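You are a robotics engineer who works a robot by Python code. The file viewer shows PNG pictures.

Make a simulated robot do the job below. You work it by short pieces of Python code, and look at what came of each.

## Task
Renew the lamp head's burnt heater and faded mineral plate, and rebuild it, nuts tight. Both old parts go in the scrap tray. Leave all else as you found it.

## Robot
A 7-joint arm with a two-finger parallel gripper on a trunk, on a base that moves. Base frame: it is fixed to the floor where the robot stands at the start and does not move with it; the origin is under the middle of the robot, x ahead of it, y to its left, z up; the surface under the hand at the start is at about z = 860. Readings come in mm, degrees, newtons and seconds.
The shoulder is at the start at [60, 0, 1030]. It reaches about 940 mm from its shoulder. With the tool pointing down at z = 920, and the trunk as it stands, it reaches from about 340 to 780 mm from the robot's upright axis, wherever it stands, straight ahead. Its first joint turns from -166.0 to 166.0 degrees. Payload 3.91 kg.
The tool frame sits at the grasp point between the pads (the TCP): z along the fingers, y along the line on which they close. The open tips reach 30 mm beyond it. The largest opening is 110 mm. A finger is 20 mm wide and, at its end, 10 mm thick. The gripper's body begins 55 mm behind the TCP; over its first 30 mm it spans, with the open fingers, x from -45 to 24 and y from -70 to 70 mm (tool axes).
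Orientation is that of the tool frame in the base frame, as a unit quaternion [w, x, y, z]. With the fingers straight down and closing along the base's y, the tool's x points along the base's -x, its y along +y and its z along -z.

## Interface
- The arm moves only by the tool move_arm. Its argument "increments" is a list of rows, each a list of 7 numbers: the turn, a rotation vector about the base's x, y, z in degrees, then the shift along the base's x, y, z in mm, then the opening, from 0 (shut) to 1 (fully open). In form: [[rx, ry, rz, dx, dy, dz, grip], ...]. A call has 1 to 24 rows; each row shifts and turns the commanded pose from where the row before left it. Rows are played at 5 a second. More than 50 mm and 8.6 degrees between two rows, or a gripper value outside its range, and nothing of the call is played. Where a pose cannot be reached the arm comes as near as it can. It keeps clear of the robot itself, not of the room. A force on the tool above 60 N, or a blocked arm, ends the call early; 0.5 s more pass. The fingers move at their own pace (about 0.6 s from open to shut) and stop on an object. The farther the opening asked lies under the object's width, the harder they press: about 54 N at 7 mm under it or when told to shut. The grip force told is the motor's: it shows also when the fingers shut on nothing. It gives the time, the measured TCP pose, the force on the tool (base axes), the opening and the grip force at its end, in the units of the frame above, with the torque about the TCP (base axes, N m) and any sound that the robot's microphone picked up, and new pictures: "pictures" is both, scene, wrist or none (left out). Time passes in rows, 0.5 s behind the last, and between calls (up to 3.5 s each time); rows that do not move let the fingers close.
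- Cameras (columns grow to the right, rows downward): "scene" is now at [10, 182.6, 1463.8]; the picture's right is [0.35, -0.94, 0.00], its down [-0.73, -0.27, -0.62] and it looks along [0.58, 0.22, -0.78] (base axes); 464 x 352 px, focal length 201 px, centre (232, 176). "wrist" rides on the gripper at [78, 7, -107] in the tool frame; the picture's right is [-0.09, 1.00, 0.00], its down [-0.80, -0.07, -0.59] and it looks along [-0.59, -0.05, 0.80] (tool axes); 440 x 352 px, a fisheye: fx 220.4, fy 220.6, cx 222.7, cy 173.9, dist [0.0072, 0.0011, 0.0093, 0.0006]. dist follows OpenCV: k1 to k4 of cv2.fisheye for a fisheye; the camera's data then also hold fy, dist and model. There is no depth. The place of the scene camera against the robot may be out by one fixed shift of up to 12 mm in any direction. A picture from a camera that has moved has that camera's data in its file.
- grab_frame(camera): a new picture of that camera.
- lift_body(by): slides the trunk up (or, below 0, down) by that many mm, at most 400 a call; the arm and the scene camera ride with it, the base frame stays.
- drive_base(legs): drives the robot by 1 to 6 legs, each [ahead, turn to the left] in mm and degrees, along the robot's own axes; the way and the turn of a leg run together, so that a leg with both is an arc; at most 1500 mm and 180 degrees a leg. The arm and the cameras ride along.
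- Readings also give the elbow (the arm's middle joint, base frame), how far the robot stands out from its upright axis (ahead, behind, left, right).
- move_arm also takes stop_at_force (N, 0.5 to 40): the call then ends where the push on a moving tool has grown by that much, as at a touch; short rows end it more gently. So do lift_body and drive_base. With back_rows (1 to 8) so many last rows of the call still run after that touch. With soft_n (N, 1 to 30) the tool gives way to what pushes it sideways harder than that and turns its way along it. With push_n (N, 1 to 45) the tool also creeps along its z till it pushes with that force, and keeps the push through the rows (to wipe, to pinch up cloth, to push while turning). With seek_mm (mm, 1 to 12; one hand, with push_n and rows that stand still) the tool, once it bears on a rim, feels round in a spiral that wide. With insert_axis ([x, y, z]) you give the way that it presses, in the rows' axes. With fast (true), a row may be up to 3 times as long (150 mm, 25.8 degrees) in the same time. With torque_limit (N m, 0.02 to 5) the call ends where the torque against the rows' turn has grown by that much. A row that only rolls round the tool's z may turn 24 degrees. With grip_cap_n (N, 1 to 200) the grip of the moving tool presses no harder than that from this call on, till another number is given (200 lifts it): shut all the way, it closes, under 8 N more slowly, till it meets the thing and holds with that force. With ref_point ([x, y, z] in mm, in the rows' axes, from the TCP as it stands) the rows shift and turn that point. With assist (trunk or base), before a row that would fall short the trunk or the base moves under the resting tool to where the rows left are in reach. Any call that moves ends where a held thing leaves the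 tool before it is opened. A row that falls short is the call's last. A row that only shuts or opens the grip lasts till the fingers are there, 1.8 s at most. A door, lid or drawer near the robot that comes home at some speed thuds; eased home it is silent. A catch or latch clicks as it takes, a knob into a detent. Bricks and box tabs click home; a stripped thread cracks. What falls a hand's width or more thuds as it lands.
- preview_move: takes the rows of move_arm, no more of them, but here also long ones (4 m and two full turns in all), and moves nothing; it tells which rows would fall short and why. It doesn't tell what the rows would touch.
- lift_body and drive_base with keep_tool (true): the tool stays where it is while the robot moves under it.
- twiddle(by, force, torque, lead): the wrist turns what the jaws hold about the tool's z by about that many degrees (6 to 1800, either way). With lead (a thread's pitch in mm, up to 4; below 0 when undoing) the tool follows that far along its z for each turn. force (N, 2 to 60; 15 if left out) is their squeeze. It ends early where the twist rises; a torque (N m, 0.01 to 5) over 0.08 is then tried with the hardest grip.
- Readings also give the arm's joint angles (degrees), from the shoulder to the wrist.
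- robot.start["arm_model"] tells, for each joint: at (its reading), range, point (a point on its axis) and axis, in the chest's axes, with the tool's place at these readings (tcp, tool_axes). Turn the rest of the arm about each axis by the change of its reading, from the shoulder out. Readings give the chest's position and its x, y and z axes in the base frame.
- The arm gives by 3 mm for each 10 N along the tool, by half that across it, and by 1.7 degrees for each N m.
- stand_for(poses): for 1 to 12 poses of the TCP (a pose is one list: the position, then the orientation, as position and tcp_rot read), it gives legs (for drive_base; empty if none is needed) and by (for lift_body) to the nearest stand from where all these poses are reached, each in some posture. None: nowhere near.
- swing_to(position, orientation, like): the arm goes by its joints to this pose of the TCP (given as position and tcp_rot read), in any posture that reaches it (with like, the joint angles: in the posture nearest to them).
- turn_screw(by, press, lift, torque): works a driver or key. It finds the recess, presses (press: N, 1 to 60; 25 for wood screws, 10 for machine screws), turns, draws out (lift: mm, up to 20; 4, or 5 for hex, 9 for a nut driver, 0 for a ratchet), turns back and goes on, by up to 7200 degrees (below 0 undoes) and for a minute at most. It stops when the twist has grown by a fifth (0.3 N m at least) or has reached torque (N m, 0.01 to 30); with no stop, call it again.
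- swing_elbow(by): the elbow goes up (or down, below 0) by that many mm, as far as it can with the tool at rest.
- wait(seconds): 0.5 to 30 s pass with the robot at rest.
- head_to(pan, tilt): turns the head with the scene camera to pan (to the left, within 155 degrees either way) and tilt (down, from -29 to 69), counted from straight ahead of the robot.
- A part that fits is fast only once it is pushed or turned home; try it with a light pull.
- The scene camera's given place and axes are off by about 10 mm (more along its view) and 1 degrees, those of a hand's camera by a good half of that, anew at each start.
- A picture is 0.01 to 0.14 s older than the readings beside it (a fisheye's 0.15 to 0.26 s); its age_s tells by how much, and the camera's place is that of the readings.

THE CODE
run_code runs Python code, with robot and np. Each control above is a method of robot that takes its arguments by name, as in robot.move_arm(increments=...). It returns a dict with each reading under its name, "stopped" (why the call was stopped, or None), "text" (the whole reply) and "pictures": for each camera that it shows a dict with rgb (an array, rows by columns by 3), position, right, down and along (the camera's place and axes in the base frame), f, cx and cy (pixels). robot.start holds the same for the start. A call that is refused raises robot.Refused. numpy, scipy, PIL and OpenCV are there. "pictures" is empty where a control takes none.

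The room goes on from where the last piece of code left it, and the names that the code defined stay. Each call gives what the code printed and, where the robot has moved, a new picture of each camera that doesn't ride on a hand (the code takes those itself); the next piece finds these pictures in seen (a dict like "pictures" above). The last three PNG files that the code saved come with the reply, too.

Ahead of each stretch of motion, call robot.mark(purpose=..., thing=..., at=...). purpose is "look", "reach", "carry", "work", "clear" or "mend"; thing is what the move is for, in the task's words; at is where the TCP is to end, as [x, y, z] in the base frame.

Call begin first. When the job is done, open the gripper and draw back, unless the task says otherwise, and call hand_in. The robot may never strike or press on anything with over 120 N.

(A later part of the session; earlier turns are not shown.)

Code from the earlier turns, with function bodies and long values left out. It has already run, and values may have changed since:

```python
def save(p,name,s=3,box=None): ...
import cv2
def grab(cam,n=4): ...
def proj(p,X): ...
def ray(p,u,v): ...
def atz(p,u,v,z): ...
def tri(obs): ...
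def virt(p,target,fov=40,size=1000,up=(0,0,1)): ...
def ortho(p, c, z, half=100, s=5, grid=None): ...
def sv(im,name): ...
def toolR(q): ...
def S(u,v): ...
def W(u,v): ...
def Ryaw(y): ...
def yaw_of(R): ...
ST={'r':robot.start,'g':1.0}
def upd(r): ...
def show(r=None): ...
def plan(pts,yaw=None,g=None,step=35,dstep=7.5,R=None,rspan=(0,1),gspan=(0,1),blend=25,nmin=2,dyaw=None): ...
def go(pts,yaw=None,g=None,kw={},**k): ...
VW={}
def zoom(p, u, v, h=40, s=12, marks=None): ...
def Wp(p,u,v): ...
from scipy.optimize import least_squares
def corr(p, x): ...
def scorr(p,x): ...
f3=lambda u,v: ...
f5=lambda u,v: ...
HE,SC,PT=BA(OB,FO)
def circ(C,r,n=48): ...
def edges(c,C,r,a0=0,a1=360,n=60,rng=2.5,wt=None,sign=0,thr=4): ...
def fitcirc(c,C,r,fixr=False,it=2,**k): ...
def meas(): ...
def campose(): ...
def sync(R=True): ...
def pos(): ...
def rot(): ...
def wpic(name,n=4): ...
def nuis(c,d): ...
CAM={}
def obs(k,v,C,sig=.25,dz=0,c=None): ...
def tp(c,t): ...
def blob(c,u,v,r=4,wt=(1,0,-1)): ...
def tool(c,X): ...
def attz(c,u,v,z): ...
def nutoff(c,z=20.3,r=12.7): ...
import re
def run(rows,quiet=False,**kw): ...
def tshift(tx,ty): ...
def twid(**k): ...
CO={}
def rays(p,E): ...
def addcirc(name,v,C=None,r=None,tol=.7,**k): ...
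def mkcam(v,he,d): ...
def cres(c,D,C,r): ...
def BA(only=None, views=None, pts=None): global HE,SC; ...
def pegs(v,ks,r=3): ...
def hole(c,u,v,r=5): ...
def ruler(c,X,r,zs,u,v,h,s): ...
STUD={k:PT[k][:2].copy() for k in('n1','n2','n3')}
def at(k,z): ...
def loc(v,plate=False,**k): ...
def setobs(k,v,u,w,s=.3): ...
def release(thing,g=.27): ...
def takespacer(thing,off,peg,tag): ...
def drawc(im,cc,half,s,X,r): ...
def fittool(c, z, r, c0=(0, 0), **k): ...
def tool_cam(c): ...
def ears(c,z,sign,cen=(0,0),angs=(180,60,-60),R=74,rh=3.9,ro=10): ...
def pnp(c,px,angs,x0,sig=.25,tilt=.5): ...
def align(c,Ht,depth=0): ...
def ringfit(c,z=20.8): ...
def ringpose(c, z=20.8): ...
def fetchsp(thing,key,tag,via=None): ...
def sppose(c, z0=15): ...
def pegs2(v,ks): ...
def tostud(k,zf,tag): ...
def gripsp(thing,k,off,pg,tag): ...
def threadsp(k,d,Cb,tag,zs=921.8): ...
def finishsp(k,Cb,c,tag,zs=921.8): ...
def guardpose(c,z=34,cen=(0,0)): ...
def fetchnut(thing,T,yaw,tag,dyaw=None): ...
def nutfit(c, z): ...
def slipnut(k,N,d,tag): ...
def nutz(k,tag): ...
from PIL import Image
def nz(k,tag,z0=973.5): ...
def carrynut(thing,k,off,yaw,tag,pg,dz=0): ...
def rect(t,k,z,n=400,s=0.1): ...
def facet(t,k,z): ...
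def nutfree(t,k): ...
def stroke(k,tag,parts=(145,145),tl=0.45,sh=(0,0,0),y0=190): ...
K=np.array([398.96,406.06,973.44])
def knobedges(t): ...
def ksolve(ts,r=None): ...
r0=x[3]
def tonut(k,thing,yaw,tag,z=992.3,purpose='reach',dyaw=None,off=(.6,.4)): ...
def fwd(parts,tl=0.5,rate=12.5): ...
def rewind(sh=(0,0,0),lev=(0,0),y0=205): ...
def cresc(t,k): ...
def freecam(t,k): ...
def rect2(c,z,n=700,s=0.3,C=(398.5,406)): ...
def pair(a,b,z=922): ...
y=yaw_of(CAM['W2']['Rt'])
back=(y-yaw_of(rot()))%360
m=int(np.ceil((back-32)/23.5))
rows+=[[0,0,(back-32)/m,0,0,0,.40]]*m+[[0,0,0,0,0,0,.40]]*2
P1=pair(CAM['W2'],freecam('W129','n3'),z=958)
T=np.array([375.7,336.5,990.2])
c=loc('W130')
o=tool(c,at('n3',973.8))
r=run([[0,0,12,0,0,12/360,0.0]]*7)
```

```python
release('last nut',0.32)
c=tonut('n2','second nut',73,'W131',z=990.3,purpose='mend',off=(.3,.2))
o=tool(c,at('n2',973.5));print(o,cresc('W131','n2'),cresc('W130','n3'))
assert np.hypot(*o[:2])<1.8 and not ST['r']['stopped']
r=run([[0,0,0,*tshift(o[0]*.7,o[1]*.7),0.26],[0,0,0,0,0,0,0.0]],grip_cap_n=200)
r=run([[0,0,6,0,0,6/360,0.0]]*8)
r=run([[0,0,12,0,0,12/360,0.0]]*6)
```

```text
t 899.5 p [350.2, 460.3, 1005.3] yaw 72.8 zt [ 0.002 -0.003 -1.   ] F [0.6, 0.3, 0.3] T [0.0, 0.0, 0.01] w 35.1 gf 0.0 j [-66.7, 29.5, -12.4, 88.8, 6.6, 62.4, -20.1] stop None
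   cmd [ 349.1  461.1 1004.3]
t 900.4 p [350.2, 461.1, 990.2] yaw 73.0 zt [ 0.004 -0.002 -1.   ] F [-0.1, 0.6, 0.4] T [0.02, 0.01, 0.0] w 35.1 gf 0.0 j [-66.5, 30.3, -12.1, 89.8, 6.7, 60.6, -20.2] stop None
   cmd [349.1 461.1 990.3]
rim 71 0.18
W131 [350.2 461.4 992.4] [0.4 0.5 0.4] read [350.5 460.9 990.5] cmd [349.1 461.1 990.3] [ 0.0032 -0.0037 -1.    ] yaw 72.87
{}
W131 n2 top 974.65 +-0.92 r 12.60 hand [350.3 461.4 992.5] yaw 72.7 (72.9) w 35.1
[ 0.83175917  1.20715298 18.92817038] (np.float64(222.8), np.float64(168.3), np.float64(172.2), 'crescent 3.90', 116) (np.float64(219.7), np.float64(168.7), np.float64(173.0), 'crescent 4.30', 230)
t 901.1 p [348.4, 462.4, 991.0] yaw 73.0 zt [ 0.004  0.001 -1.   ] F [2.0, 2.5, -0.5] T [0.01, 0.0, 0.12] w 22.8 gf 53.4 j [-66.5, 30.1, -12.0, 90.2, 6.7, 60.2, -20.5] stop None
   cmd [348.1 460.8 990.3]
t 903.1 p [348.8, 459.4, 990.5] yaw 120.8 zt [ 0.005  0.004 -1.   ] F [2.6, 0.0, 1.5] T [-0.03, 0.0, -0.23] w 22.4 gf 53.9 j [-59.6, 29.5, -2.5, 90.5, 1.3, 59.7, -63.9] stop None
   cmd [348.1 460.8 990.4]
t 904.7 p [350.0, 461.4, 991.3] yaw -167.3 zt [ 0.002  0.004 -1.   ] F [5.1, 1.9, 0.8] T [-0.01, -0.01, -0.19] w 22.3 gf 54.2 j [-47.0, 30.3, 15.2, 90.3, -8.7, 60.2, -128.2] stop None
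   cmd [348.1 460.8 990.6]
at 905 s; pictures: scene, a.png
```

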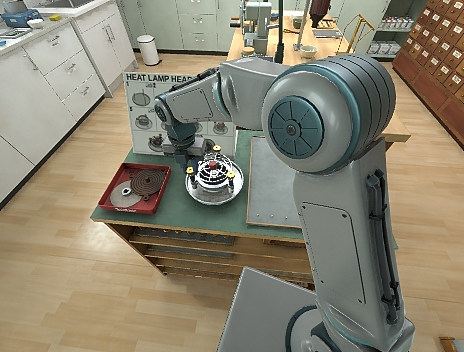

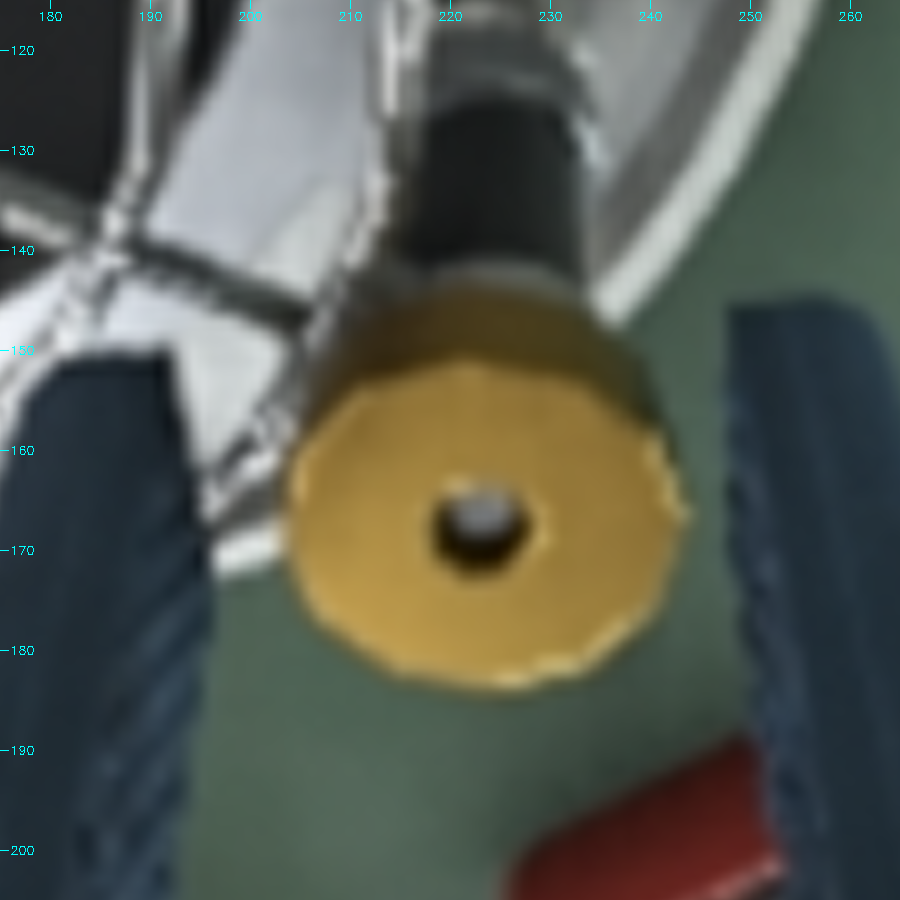

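```python
r=run([[0,0,0,.7,.2,0,0.31]]+[[0,0,-22.5,0,0,0,0.31]]*8+[[0,0,0,0,0,0,0.27],[0,0,0,0,0,0,0.0]],grip_cap_n=200)
r=run([[0,0,15,0,0,15/360,0.0]]*6)
r=run([[0,0,15,0,0,15/360,0.0]]*6)
release('second nut',0.32)
wpic('W132',6);c=loc('W132');nutfree('W132','n2');print(ST['cp'])
```

```text
t 908.7 p [349.3, 459.1, 991.3] yaw 12.9 zt [ 0.002 -0.004 -1.   ] F [-0.5, 1.9, 0.5] T [0.01, -0.02, -0.05] w 22.3 gf 53.9 j [-74.3, 31.5, -23.2, 90.0, 13.3, 61.4, 34.7] stop None
   cmd [348.8 461.  990.6]
   {'mean force': [-0.51, 0.84, 0.41]}
t 910.3 p [349.1, 459.0, 991.6] yaw 103.2 zt [ 0.002  0.006 -1.   ] F [-0.7, 5.1, 0.5] T [0.05, 0.1, -0.06] w 22.3 gf 53.9 j [-59.8, 29.4, -2.8, 90.5, 1.8, 59.8, -46.7] stop None
   cmd [348.8 461.  990.9]
t 911.9 p [349.1, 458.9, 991.8] yaw -166.8 zt [-0.002  0.004 -1.   ] F [-0.9, 1.8, 3.4] T [-0.04, 0.03, -0.06] w 22.3 gf 54.3 j [-45.6, 30.5, 17.2, 90.1, -9.6, 60.7, -128.0] stop None
   cmd [348.8 461.  991.1]
rim 78 0.17
W132 [349.5 459.9 990.2] [0.5 0.5 0.4] read [349.2 460.7 990.3] cmd [348.8 461.  991.1] [-0.0027  0.0027 -1.    ] yaw -166.80
{}
W132 n2 top 974.97 +-0.67 r 12.95 hand [349.3 459.5 990.3] yaw -166.5 (-166.8) w 35.2
[348.84152534 460.97363699 991.13339863]
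at 913 s; pictures: scene
```

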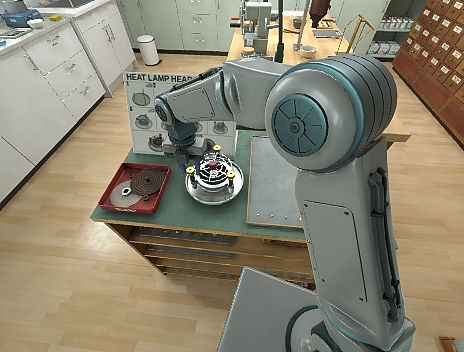

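```python
ST['cp']=(ST['cp']+c['P']+[0.5,0.3,-0.3])/2
c=tonut('n1','far nut',-2,'W133',z=990.0,purpose='mend',off=(.5,.4),dyaw=-2-(yaw_of(rot())%360))
o=tool(c,at('n1',972.5));print(o,cresc('W133','n1'),facet('W133','n1',972.5))
assert np.hypot(*o[:2])<1.8 and not ST['r']['stopped']
sv(zoom(c,220,176,175,3),'b.png')
```

```text
t 920.7 p [471.4, 423.6, 1004.1] yaw -1.8 zt [-0.    -0.006 -1.   ] F [0.1, 1.0, -0.2] T [0.01, 0.01, -0.04] w 35.2 gf 0.0 j [-61.7, 38.0, -25.6, 77.3, 16.4, 68.6, 36.6] stop None
   cmd [ 471.3  422.8 1004. ]
t 921.7 p [472.2, 422.3, 991.2] yaw -1.8 zt [-0.    -0.006 -1.   ] F [0.1, 0.3, -0.6] T [-0.01, -0.01, -0.04] w 35.2 gf 0.0 j [-61.5, 38.8, -25.3, 78.3, 16.7, 66.9, 36.3] stop None
   cmd [471.3 422.8 990. ]
rim 61 0.44
W133 [471.4 422.5 991.6] [0.5 0.5 0.4] read [471.7 422.2 991.3] cmd [471.3 422.8 990. ] [-0.0038 -0.0038 -1.    ] yaw -1.88
{}
W133 n1 top 973.43 +-0.49 r 12.52 hand [471.2 422.8 991.7] yaw -1.6 (-1.9) w 35.2
[ 0.45872226 -0.06996692 19.14461021] (np.float64(219.9), np.float64(169.7), np.float64(173.0), 'crescent 3.30', 245) (np.float64(12.64), np.float64(0.141), np.float64(9.0), np.int64(180))
at 922 s; pictures: scene, a.png, b.png
```

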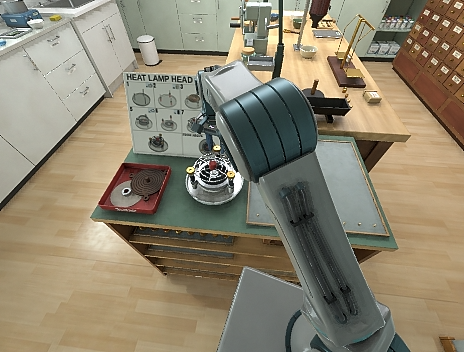

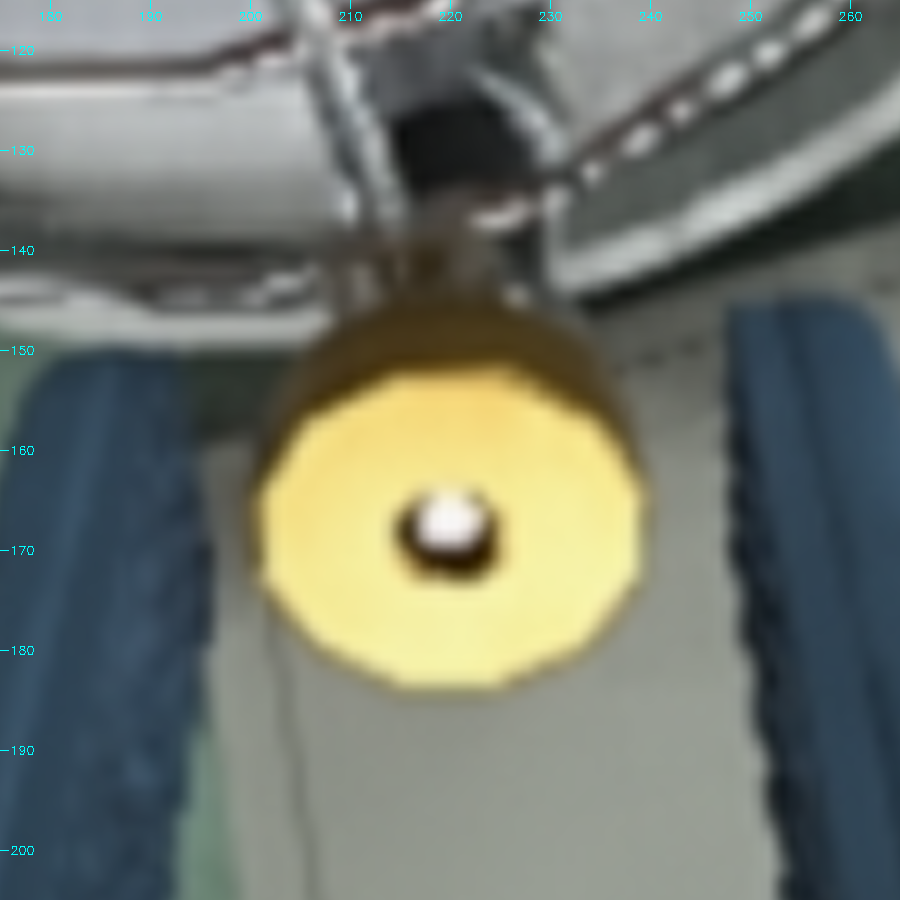

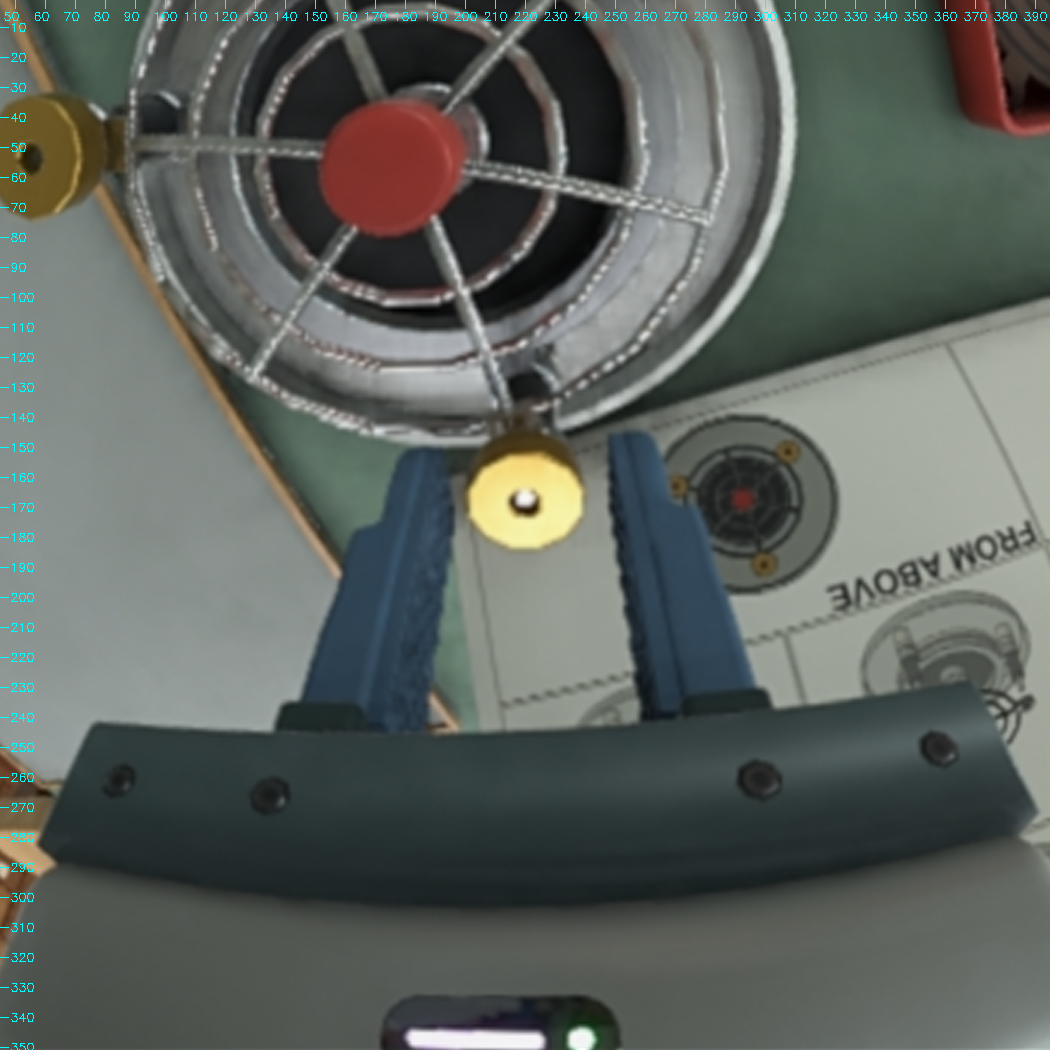

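```python
robot.mark(purpose='mend',thing='far nut',at=[471,422,990])
r=run([[0.25,-0.15,0,*(tshift(.3,-.3)+[0,0,-1.8]),0.29]],stop_at_force=4)
r=run([[0,0,0,0,0,0,0.0]],grip_cap_n=200)
r=run([[0,0,10,0,0,10/360,0.0]]*7)
print(r['text'])
```

```text
t 922.4 p [470.1, 422.1, 987.7] yaw -1.9 zt [ 0.002 -0.    -1.   ] F [-0.2, -0.9, 0.5] T [0.01, -0.01, 0.02] w 31.9 gf 0.0 j [-61.6, 38.5, -25.2, 79.0, 16.8, 66.0, 36.3] stop None
   cmd [471.  422.5 988.2]
t 922.9 p [470.4, 422.3, 989.4] yaw -1.8 zt [ 0.002 -0.    -1.   ] F [0.0, -1.7, 1.2] T [0.06, -0.01, 0.09] w 22.1 gf 53.7 j [-61.5, 38.5, -25.1, 79.0, 16.8, 66.0, 36.2] stop None
   cmd [471.  422.5 988.2]
   {'mean force': [-0.99, -0.46, 0.27]}
t 924.7 p [471.6, 422.0, 988.8] yaw 67.4 zt [-0.001  0.004 -1.   ] F [1.4, -1.2, -0.4] T [0.02, 0.02, -0.36] w 23.8 gf 53.8 j [-51.8, 36.7, -9.7, 79.0, 6.7, 64.8, -26.4] stop None
   cmd [471.  422.5 988.4]
clock: 924.7
position: [471.6, 422.0, 988.8]
tcp_rot: [0.001, -0.555, 0.832, 0.002]
force: [1.4, -1.2, -0.4]
ft_torque: [0.02, 0.02, -0.36]
gripper_width: 23.8
grasp_force: 53.8
joint angles: [-51.8, 36.7, -9.7, 79.0, 6.7, 64.8, -26.4]
elbow: [226.0, 195.0, 1312.4]
joints allow a turn about the tool's z of: [230.0, -180.0]
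trunk travel left (down, up): [-471.0, 139.0]
robot x, y, heading: [2.1, 2.7, 0.1]
stands out: [532.0, 250.0, 476.0, 258.0]
chest position: [-0.2, -0.1, 1026.0]
chest axes: [[1.0, -0.0002, -0.0003], [0.0002, 1.0, -0.0001], [0.0003, 0.0001, 1.0]]
head pan, tilt: [20.5, 51.6]
at 925 s; pictures: scene
```

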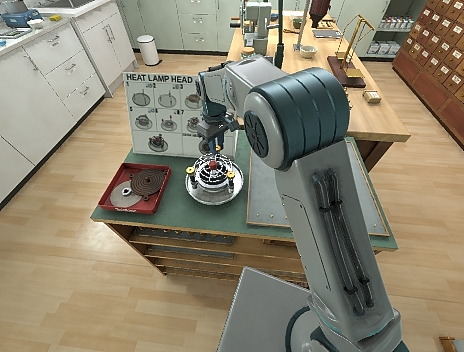

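```python
r=run([[0,0,23,0,0,0.04,0.0]]*5+[[0,0,0,0,0,0,0.0]])
wpic('W134',6);c=loc('W134');nutfree('W134','n1');print(facet('W134','n1',972.5))
sv(zoom(c,220,160,45,10),'a.png')
```

```text
t 926.0 p [469.4, 422.4, 987.8] yaw -177.4 zt [ 0.    -0.008 -1.   ] F [0.9, -0.5, 0.8] T [0.03, 0.09, -0.21] w 22.2 gf 54.2 j [-35.8, 37.5, 16.0, 78.6, -10.8, 65.7, -129.5] stop None
   cmd [471.  422.5 988.6]
rim 99 0.13
W134 [468.9 425.9 988.4] [0.3 0.5 0.4] read [469.5 423.1 988. ] cmd [471.  422.5 988.6] [-0.0019 -0.0058 -1.    ] yaw -177.33
{}
W134 n1 top 972.44 +-0.66 r 13.24 hand [469.8 422.3 988.5] yaw 179.6 (-177.3) w 22.2
(np.float64(13.16), np.float64(0.084), np.float64(12.2), np.int64(117))
at 926 s; pictures: scene, a.png
```

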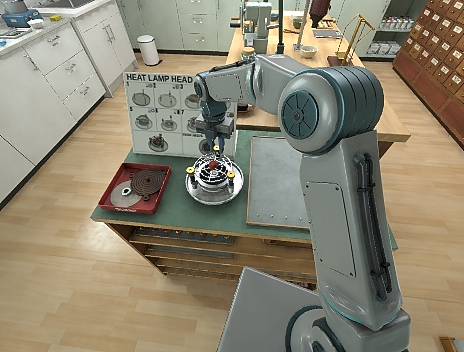

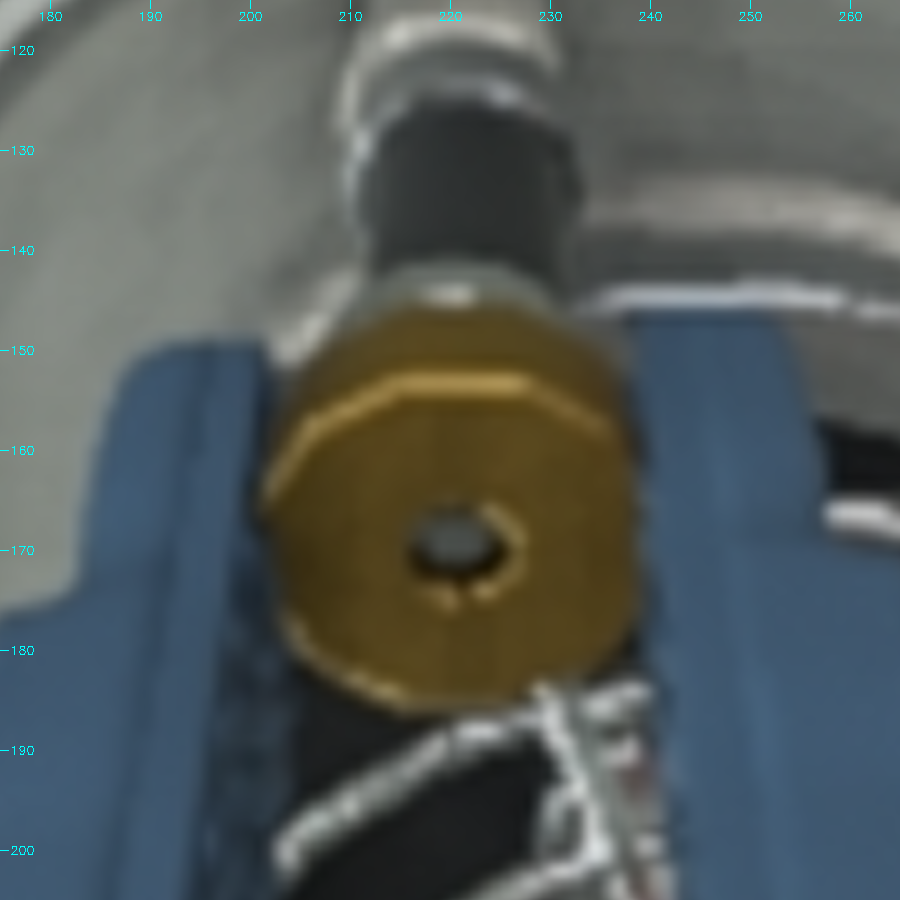

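```python
release('far nut',0.32)
wpic('W135',6);c=loc('W135');print(facet('W135','n1',972.5))
assert np.hypot(*(c['P'][:2]-STUD['n1']))<2.5
ST['cp']=(ST['cp']+c['P']+[0.6,0.4,-0.4])/2
c=tonut('n2','second nut',205,'W136',z=990.5,dyaw=205-yaw_of(rot())%360,off=(.3,.3))
o=tool(c,at('n2',974.3));print(o)
assert np.hypot(*o[:2])<2 and not ST['r']['stopped']
sv(zoom(c,220,176,175,3),'b.png')
```

```text
rim 91 0.16
W135 [470.  422.3 988.3] [0.3 0.5 0.4] read [469.7 423.3 988.4] cmd [471.  422.5 988.6] [-0.0023 -0.0002 -1.    ] yaw -176.75
{}
(np.float64(13.08), np.float64(0.112), np.float64(10.9), np.int64(168))
t 929.0 p [348.4, 461.0, 1006.1] yaw -155.2 zt [ 0.004 -0.001 -1.   ] F [-0.5, 0.7, 0.5] T [0.0, 0.02, 0.0] w 35.0 gf 0.1 j [-42.4, 30.5, 22.2, 89.1, -12.6, 63.0, -137.2] stop None
   cmd [ 349.1  461.2 1004.5]
t 930.1 p [348.7, 460.1, 992.8] yaw -154.8 zt [ 0.004  0.001 -1.   ] F [-0.1, -1.2, -1.1] T [-0.02, 0.01, 0.03] w 35.0 gf 0.1 j [-42.3, 31.2, 22.2, 90.2, -13.1, 61.1, -137.2] stop None
   cmd [349.1 461.2 990.5]
rim 61 0.27
W136 [347.9 460.3 992. ] [0.5 0.5 0.4] read [348.3 461.4 991.9] cmd [349.1 461.2 990.5] [-0.0003 -0.0005 -1.    ] yaw -154.98
{}
W136 n2 top 974.32 +-0.89 r 13.05 hand [348.2 460.5 992.1] yaw -155.4 (-155.0) w 35.0
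[ 1.08332544 -0.15089781 17.73140769]
at 930 s; pictures: scene, a.png, b.png
```

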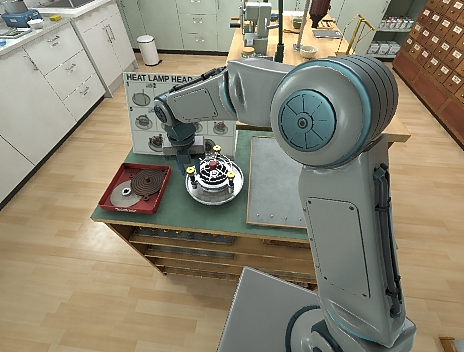

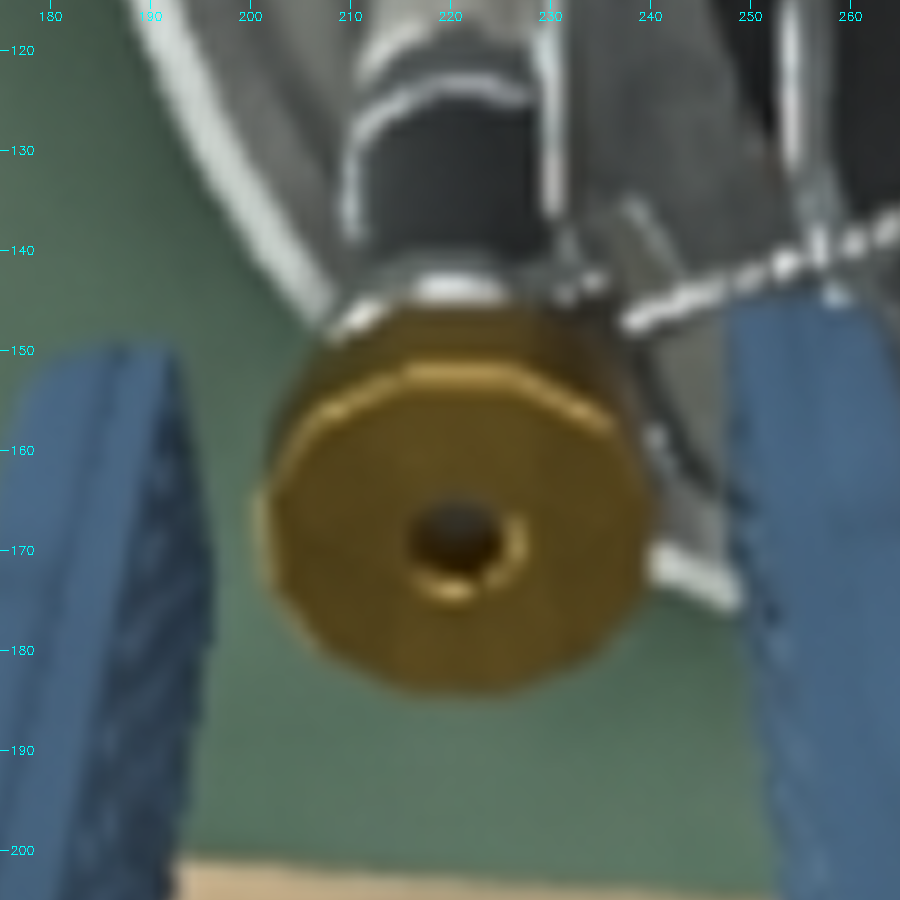

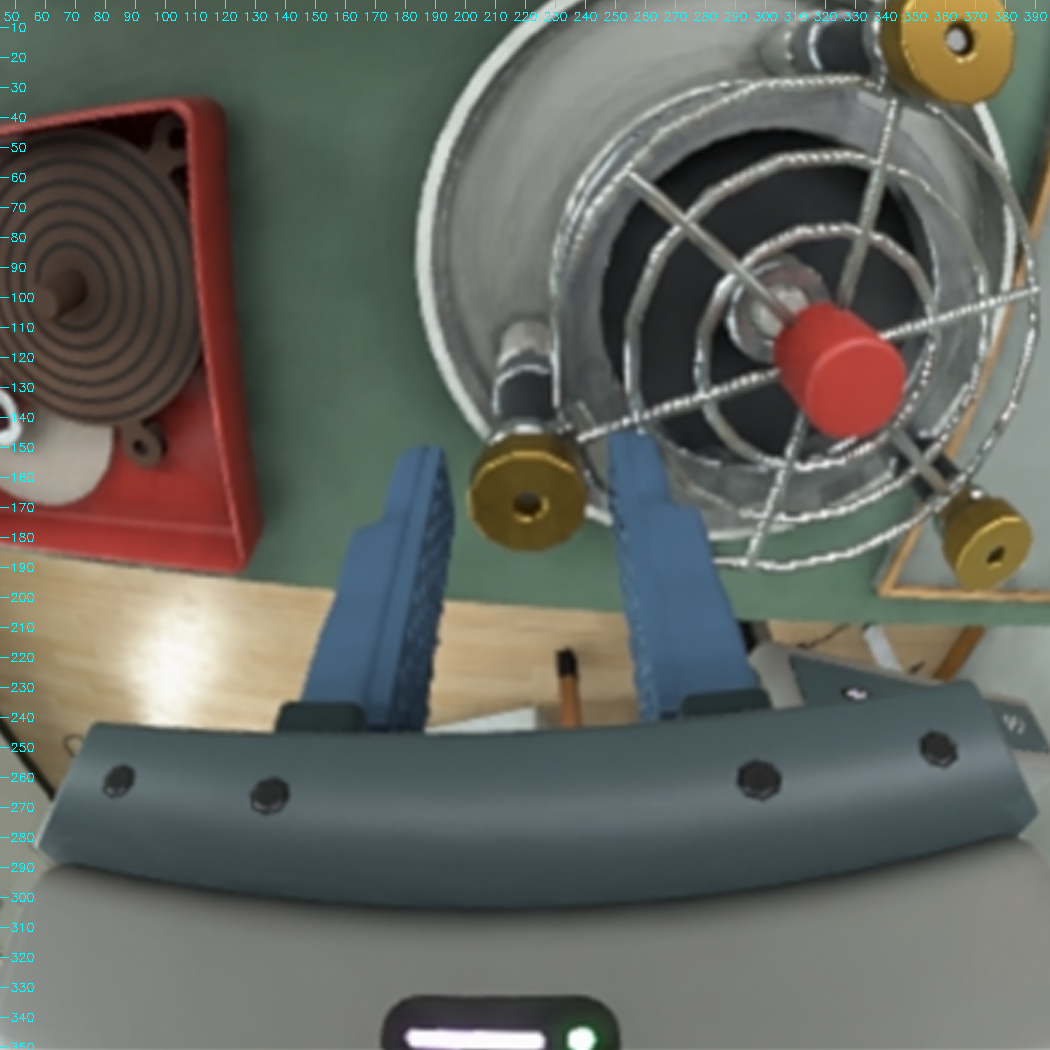

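```python
robot.mark(purpose='work',thing='second nut',at=[349,461,991])
r=run([[0,0,0,*(tshift(.4,-.1)+[0,0,-.4]),0.26],[0,0,0,0,0,0,0.0]],grip_cap_n=200)
for a in (180,70,52):
    n=int(np.ceil(a/13))
    r=run([[0,0,-a/n,0,0,-a/n/360,0.0]]*n)
    if re.search('sound|heard|click|crack',r['text']): print(r['text']);break
    if r['stopped']: break
```

```text
t 931.1 p [348.9, 460.1, 992.8] yaw -154.8 zt [ 0.004  0.001 -1.   ] F [-1.1, -1.2, -0.3] T [-0.04, 0.02, -0.01] w 23.5 gf 54.1 j [-42.3, 31.3, 22.2, 90.1, -13.1, 61.2, -137.2] stop None
   cmd [349.4 461.4 990.1]
t 934.3 p [349.2, 460.2, 992.3] yaw 25.4 zt [ 0.  0. -1.] F [0.9, -1.0, 0.7] T [-0.04, -0.01, 0.2] w 22.2 gf 53.7 j [-70.9, 30.9, -18.4, 90.0, 10.7, 60.9, 24.3] stop None
   cmd [349.4 461.4 989.6]
t 935.9 p [348.1, 460.3, 990.6] yaw -44.4 zt [-0.004 -0.    -1.   ] F [0.8, -0.7, -0.6] T [0.02, -0.02, 0.41] w 22.2 gf 54.3 j [-80.1, 33.3, -32.2, 90.0, 19.4, 62.5, 87.4] stop None
   cmd [349.4 461.4 989.4]
t 937.1 p [348.1, 460.6, 990.5] yaw -96.0 zt [-0.006  0.003 -1.   ] F [0.3, -0.6, -0.2] T [0.01, 0.0, 0.63] w 22.4 gf 54.1 j [-87.6, 36.6, -44.3, 90.0, 27.7, 64.8, 132.9] stop None
   cmd [349.4 461.4 989.3]
at 937 s; pictures: scene
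```

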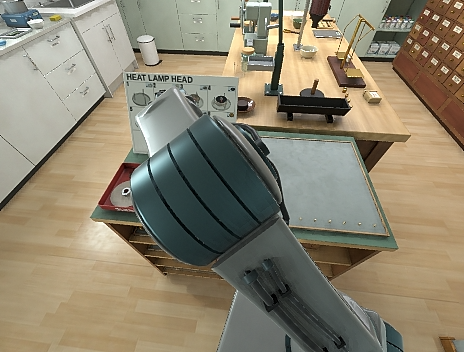

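```python
r=run([[0,0,-5,0,0,-.014,0.0]]*5)
release('second nut',0.32)
wpic('W137',6);c=loc('W137');nutfree('W137','n2');print(facet('W137','n2',973.3))
assert np.hypot(*(c['P'][:2]-STUD['n2']))<2.5
ST['cp']=c['P']+[0.6,0.3,-1.0];ST['cR']=c['Rt'].copy()
c=tonut('n3','last nut',141,'W138',z=989.5,dyaw=141-yaw_of(rot()),off=(.3,.5))
o=tool(c,at('n3',974.1));print(o)
sv(zoom(c,220,176,175,3),'b.png')
```

```text
t 938.5 p [348.0, 460.5, 990.5] yaw -121.6 zt [-0.001 -0.003 -1.   ] F [-1.6, -0.1, 1.0] T [-0.04, -0.04, 0.3] w 23.6 gf 54.1 j [-91.5, 39.3, -51.2, 89.9, 32.5, 66.9, 155.1] stop None
   cmd [349.4 461.4 989.2]
rim 93 0.16
W137 [348.8 461.5 990.1] [0.4 0.4 0.4] read [348.7 461.8 990.7] cmd [349.4 461.4 989.2] [-0.0023 -0.002  -1.    ] yaw -122.34
{}
W137 n2 top 972.65 +-1.35 r 13.05 hand [349.2 461.4 990.3] yaw -122.5 (-122.3) w 35.5
(np.float64(12.93), np.float64(0.107), np.float64(11.2), np.int64(177))
t 949.5 p [375.5, 335.5, 1005.4] yaw 141.2 zt [-0.004  0.001 -1.   ] F [-0.5, 0.0, -0.4] T [-0.01, -0.06, 0.01] w 35.5 gf 0.0 j [-49.6, 17.5, -3.4, 106.9, 1.4, 55.6, -95.7] stop None
   cmd [ 376.3  336.4 1003.5]
t 950.5 p [375.4, 335.4, 992.4] yaw 141.2 zt [-0.004  0.001 -1.   ] F [0.5, 0.2, 0.2] T [-0.01, -0.02, 0.01] w 35.5 gf 0.0 j [-49.3, 18.5, -3.2, 108.0, 1.4, 53.5, -95.8] stop None
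   cmd [376.3 336.4 989.5]
rim 91 0.16
W138 [375.1 335.4 993.2] [0.5 0.3 0.4] read [376.  336.5 992. ] cmd [376.3 336.4 989.5] [-0.0012  0.0012 -1.    ] yaw 141.12
{}
W138 n3 top 973.12 +-1.16 r 13.23 hand [375.8 335.2 993.2] yaw 141.8 (141.1) w 35.5
[ 0.41169685 -0.9619708  19.09922332]
at 950 s; pictures: scene, a.png, b.png
```

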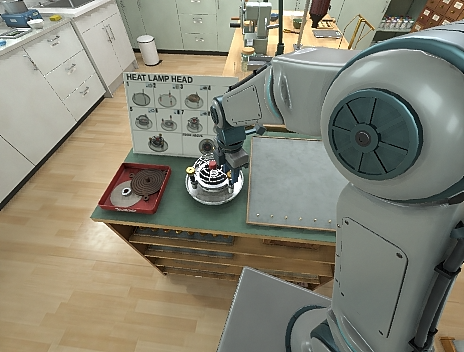

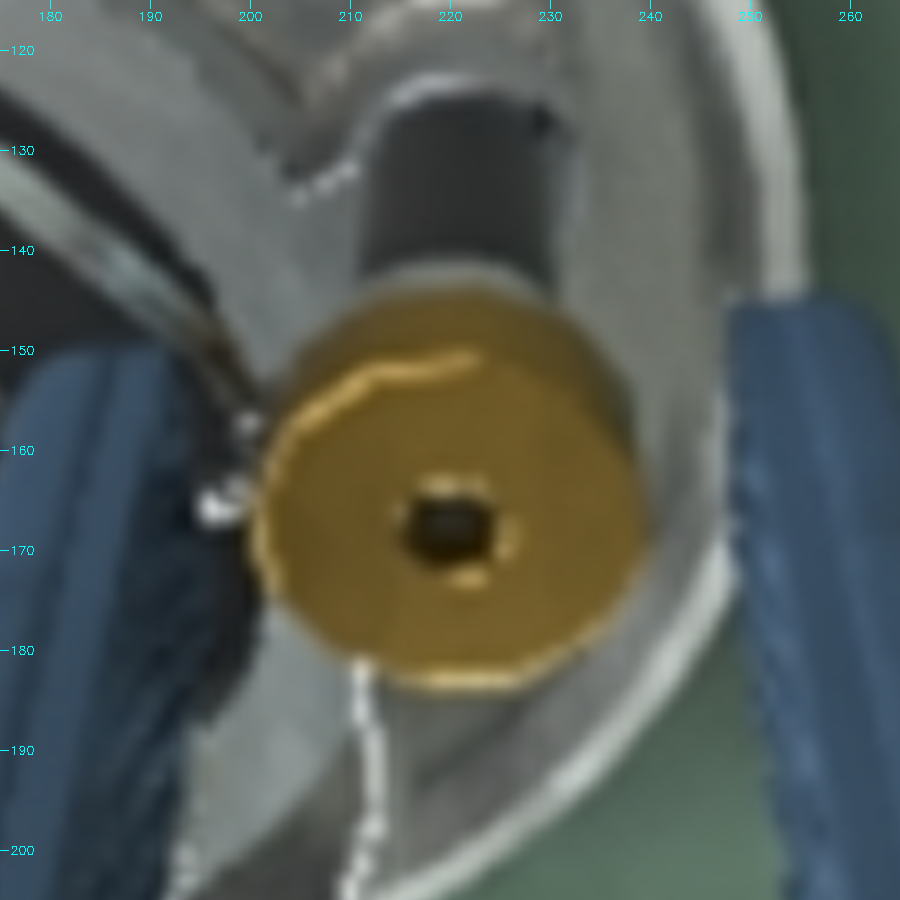

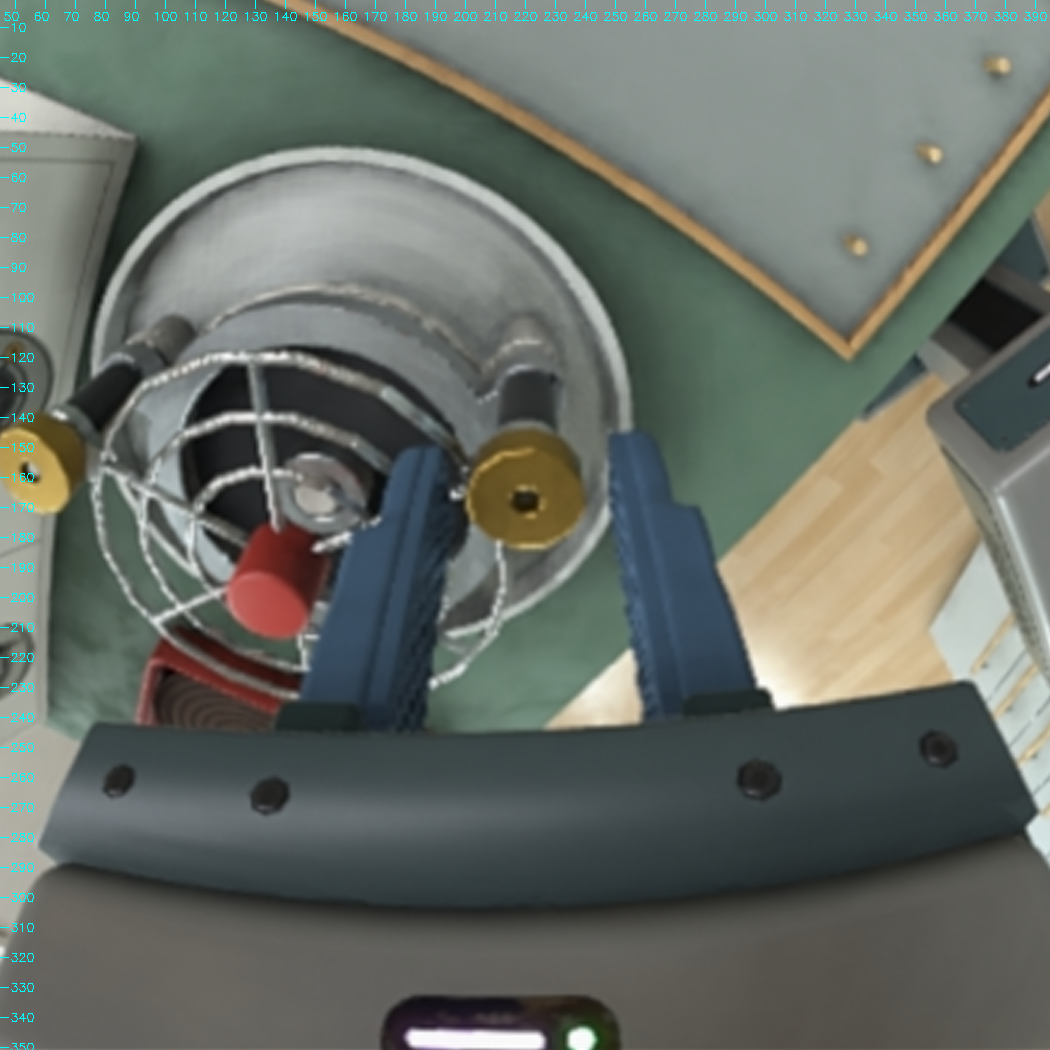

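```python
robot.mark(purpose='work',thing='last nut',at=[376,336,991])
r=run([[0,0,0,*(tshift(.2,-.7)+[0,0,-1.2]),0.26],[0,0,0,0,0,0,0.0]],grip_cap_n=200)
for a in (90,38,36,36):
    n=int(np.ceil(a/(13 if a>50 else 7)))
    r=run([[0,0,-a/n,0,0,-a/n/360,0.0]]*n)
    if re.search('sound|heard|click|crack',r['text']): print(r['text']);break
    if r['stopped'] or r['gripper_width']>23.0: break
```

```text
t 950.9 p [376.4, 335.1, 991.9] yaw 141.2 zt [-0.001  0.003 -1.   ] F [1.1, 0.4, 3.0] T [-0.01, -0.05, -0.02] w 22.2 gf 54.0 j [-49.3, 18.6, -3.2, 108.0, 1.4, 53.3, -95.8] stop None
   cmd [376.9 336.9 988.3]
t 952.7 p [376.6, 335.2, 991.7] yaw 51.6 zt [ 0.002  0.001 -1.   ] F [1.7, 1.3, 4.2] T [0.04, 0.02, 0.25] w 22.4 gf 54.2 j [-62.8, 19.5, -19.5, 108.0, 7.8, 53.6, -11.9] stop None
   cmd [376.9 336.9 988. ]
t 954.3 p [376.5, 335.1, 991.6] yaw 14.4 zt [ 0.    -0.002 -1.   ] F [0.4, -0.5, 0.3] T [0.03, -0.1, 0.56] w 22.5 gf 53.3 j [-67.6, 20.3, -25.5, 107.8, 10.6, 54.2, 22.9] stop None
   cmd [376.9 336.9 987.9]
t 955.8 p [375.4, 336.3, 990.7] yaw -22.6 zt [-0.001 -0.004 -1.   ] F [1.2, -0.8, -0.2] T [0.01, -0.02, 0.11] w 23.3 gf 53.6 j [-74.6, 21.7, -34.2, 107.8, 14.6, 55.0, 56.4] stop None
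   cmd [376.9 336.9 987.8]
at 956 s; pictures: scene
```

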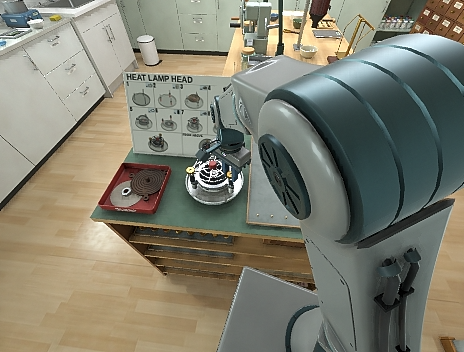

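```python
ims=[]
L=[('W16',None),('W17',None),('W90',None),('W91',None),('W92',None),('W93','f'),('W94','f'),('W95',None)]
if 'W94' not in CAM: loc('W94')
for t,f in L:
    k='n2';c=freecam(t,'n1') if f else CAM[t]
    # view rectified onto the vertical plane through the stud, facing the camera
    d=np.r_[STUD[k]-c['position'][:2],0];d/=np.linalg.norm(d);e=np.array([d[1],-d[0],0])
    a,b=np.meshgrid(np.arange(-22,22,.125),np.arange(982,912,-.125));Pw=at(k,0)+a[...,None]*e+b[...,None]*np.array([0,0,1.])
    uv=proj(c,Pw.reshape(-1,3)).reshape(*a.shape,2).astype(np.float32)
    im=cv2.remap(np.clip(c['rgb'],0,255).astype(np.uint8),uv[...,0],uv[...,1],cv2.INTER_CUBIC)
    for z in(971.5,958.2,922): cv2.line(im,(0,int((982-z)*8)),(30,int((982-z)*8)),(255,0,255),1);cv2.line(im,(320,int((982-z)*8)),(351,int((982-z)*8)),(255,0,255),1)
    cv2.putText(im,t,(4,16),0,.55,(0,255,255),1);ims.append(im)
Image.fromarray(np.vstack([np.hstack(ims[:4]),np.hstack(ims[4:])])).save('a.png')
```

```text
rim 91 0.14
W94 [470.4 421.9 992. ] [0.3 0.5 0.4] read [468.9 422.9 992.4] cmd [468.9 422.9 992.4] [ 0.0042  0.0057 -1.    ] yaw -141.62
{}
at 956 s; pictures: a.png
```

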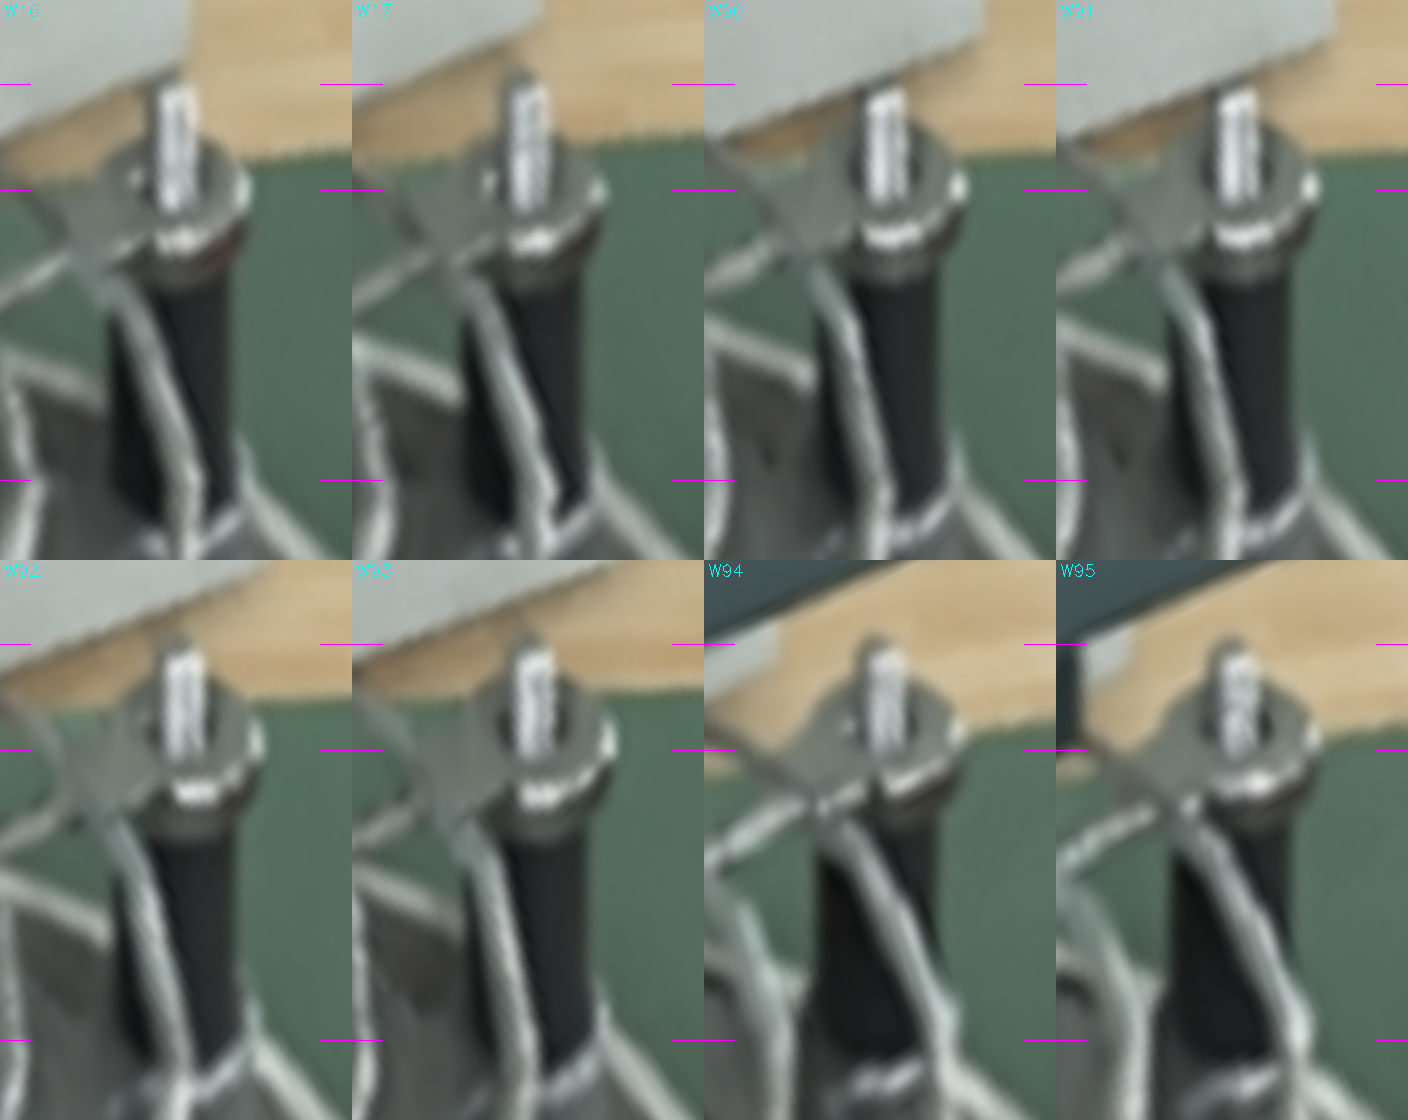

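```python
wpic('W139',6);loc('W139');nutfree('W139','n3');print(facet('W139','n3',973.6))
r=upd(robot.wait(seconds=30));show(r)
robot.mark(purpose='work',thing='last nut',at=[376,336,991])
for a in (27,21,27):
    n=int(np.ceil(a/7))
    r=run([[0,0,-a/n,0,0,-a/n/360,0.0]]*n)
    if re.search('sound|heard|click|crack',r['text']): print(r['text']);break
    if r['stopped']: break
wpic('W140',6);loc('W140');nutfree('W140','n3');print(facet('W140','n3',973.6))
```

```text
rim 94 0.17
W139 [372.1 336.8 990.4] [0.5 0.4 0.4] read [374.6 336.6 990.6] cmd [376.9 336.9 987.8] [-0.0017 -0.0028 -1.    ] yaw -22.59
{}
W139 n3 top 973.16 +-1.16 r 12.64 hand [374.3 336.3 990.4] yaw -20.7 (-22.6) w 23.3
(np.float64(12.52), np.float64(0.11), np.float64(29.5), np.int64(166))
t 985.8 p [375.6, 336.3, 990.7] yaw -23.2 zt [-0.001 -0.006 -1.   ] F [-0.3, -1.8, 2.5] T [-0.1, 0.03, -0.2] w 22.7 gf 53.9 j [-74.6, 21.8, -34.3, 107.8, 14.7, 55.0, 56.8] stop None
t 986.9 p [376.3, 335.5, 990.4] yaw -48.9 zt [-0.003 -0.001 -1.   ] F [1.5, 0.4, 0.3] T [-0.08, 0.17, 0.51] w 23.3 gf 54.2 j [-78.2, 22.9, -39.1, 107.7, 17.3, 55.5, 80.2] stop None
   cmd [376.9 336.9 987.8]
t 987.8 p [376.6, 335.3, 990.4] yaw -71.0 zt [-0.006 -0.001 -1.   ] F [0.9, -0.8, -0.1] T [0.02, 0.07, 0.03] w 23.3 gf 54.0 j [-82.4, 24.5, -45.0, 107.7, 20.7, 56.5, 99.1] stop None
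   cmd [376.9 336.9 987.7]
t 988.9 p [376.2, 335.3, 990.3] yaw -96.6 zt [ 0.002  0.004 -1.   ] F [2.6, -0.1, -0.8] T [0.0, -0.11, 0.5] w 23.3 gf 54.1 j [-86.4, 26.0, -50.4, 108.0, 23.9, 57.1, 122.2] stop None
   cmd [376.9 336.9 987.6]
rim 81 0.13
W140 [373.2 336.6 990. ] [0.7 0.5 0.4] read [375.8 336.1 989.8] cmd [376.9 336.9 987.6] [-0.0024  0.0029 -1.    ] yaw -96.68
{}
W140 n3 top 973.80 +-0.43 r 12.88 hand [376.  335.8 990.1] yaw -94.2 (-96.7) w 23.3
(np.float64(12.78), np.float64(0.142), np.float64(24.9), np.int64(144))
at 989 s; pictures: scene
```

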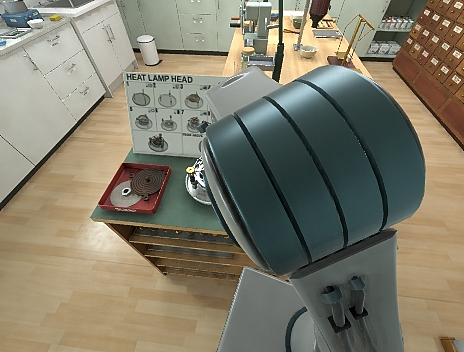

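```python
for t in VW:
    n=int(re.sub(r'\D','',t))
    if 18<=n<=36 or 74<=n<=87:
        c=CAM.get(t) if (t in CAM and 'P' in CAM[t]) else corr(VW[t],HE)
        print(t,c['P'].round(1),round(yaw_of(c['Rt'])),VW[t]['w'],'rim' if t in CO['rim'] else '')
```

```text
W18 [350.1 138.2 937.9] -167 22.7 
W19 [349.9 139.6 906.4] -167 22.7 
W20 [348.3 139.9 898.5] -167 22.7 
W21 [399.  405.9 990. ] 132 39.1 rim
W22 [398.9 405.9 988.5] 133 22.4 rim
W23 [ 398.9  405.6 1019. ] 133 22.4 rim
W24 [654.   89.6 901.1] 133 22.4 
W25 [375.7 335.9 969.1] 133 34.1 rim
W26 [375.8 336.5 968.4] 133 14.3 
W27 [ 376.4  336.1 1026.3] 133 14.1 
W28 [363.3  94.6 945.4] 132 14.1 
W29 [359.4  94.8 909.6] 132 14.1 
W30 [347.5 461.5 968.8] 133 33.8 rim
W31a [ 350.6  461.5 1025.5] 133 14.5 
W31 [370.2  50.9 943. ] 132 14.5 
W32 [371.3  50.2 910.7] 133 14.5 
W33 [470.5 422.7 967. ] 132 34.0 rim
W34a [ 472.3  423.3 1024.7] 132 14.1 
W34 [381.3   6.6 941.8] 132 14.1 
W35 [381.7   7.8 908.6] 132 14.1 
W36 [344.2 393.5 961. ] 102 31.7 rim
W74 [371.1  49.2 908.6] 132 14.1 
W75 [ 347.6  459.9 1020.7] 132 14.1 rim
W76a [ 350.   460.2 1018.4] 132 14.1 rim
W76b [348.6 461.8 999.6] 132 14.1 rim
W76c [349.2 460.6 996.4] 132 14.1 rim
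W77 [349.  460.6 996.3] 132 14.1 rim
W78 [349.2 461.3 965.2] 132 14.1 rim
W79 [357.8  93.5 910.1] 133 31.2 
W80 [359.2  94.1 909.5] 133 14.2 
W81 [ 374.8  334.6 1024.6] 132 14.2 rim
W82a [ 376.5  336.1 1017.9] 132 14.2 rim
W82b [376.5 335.5 999.1] 132 14.2 rim
W82c [376.4 335.3 967.2] 132 14.2 rim
W83 [654.4  89.5 901.3] 132 40.0 
W84 [ 399.1  404.3 1019.2] 132 22.2 rim
W85 [ 398.5  406.9 1008.2] 132 22.2 rim
W86 [399.5 406.3 989.9] 132 22.2 rim
W87 [350.3 138.1 899.2] -166 35.4
at 989 s; pictures: none, as the robot has not moved
```

```python
def pair2(a,b,z,s=.28):
    ga,gb=[cv2.cvtColor(rect2(c,z,s=s),cv2.COLOR_RGB2GRAY) for c in(a,b)];return np.dstack([ga,gb,gb])
Image.fromarray(np.hstack([pair2(CAM['W22'],CAM['W86'],957),pair2(CAM['W23'],CAM['W84'],922)])).save('a.png')
ims=[]
for t in ['W21','W22','W86']:
  for k in ['n1','n3']:
    c=CAM[t];d=np.r_[STUD[k]-c['position'][:2],0];d/=np.linalg.norm(d);e=np.array([d[1],-d[0],0])
    a,b=np.meshgrid(np.arange(-22,22,.2),np.arange(982,900,-.125));Pw=at(k,0)+a[...,None]*e+b[...,None]*np.array([0,0,1.])
    uv=proj(c,Pw.reshape(-1,3)).reshape(*a.shape,2).astype(np.float32)
    im=cv2.remap(np.clip(c['rgb'],0,255).astype(np.uint8),uv[...,0],uv[...,1],cv2.INTER_CUBIC)
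    for z in(971.5,958.2,922): cv2.line(im,(0,int((982-z)*8)),(20,int((982-z)*8)),(255,0,255),1);cv2.line(im,(200,int((982-z)*8)),(219,int((982-z)*8)),(255,0,255),1)
    cv2.putText(im,t+k,(4,16),0,.55,(0,255,255),1);ims.append(im)
Image.fromarray(np.hstack([ims[i] for i in(0,2,4,1,3,5)])).save('b.png')
```

```text
at 989 s; pictures: a.png, b.png
```

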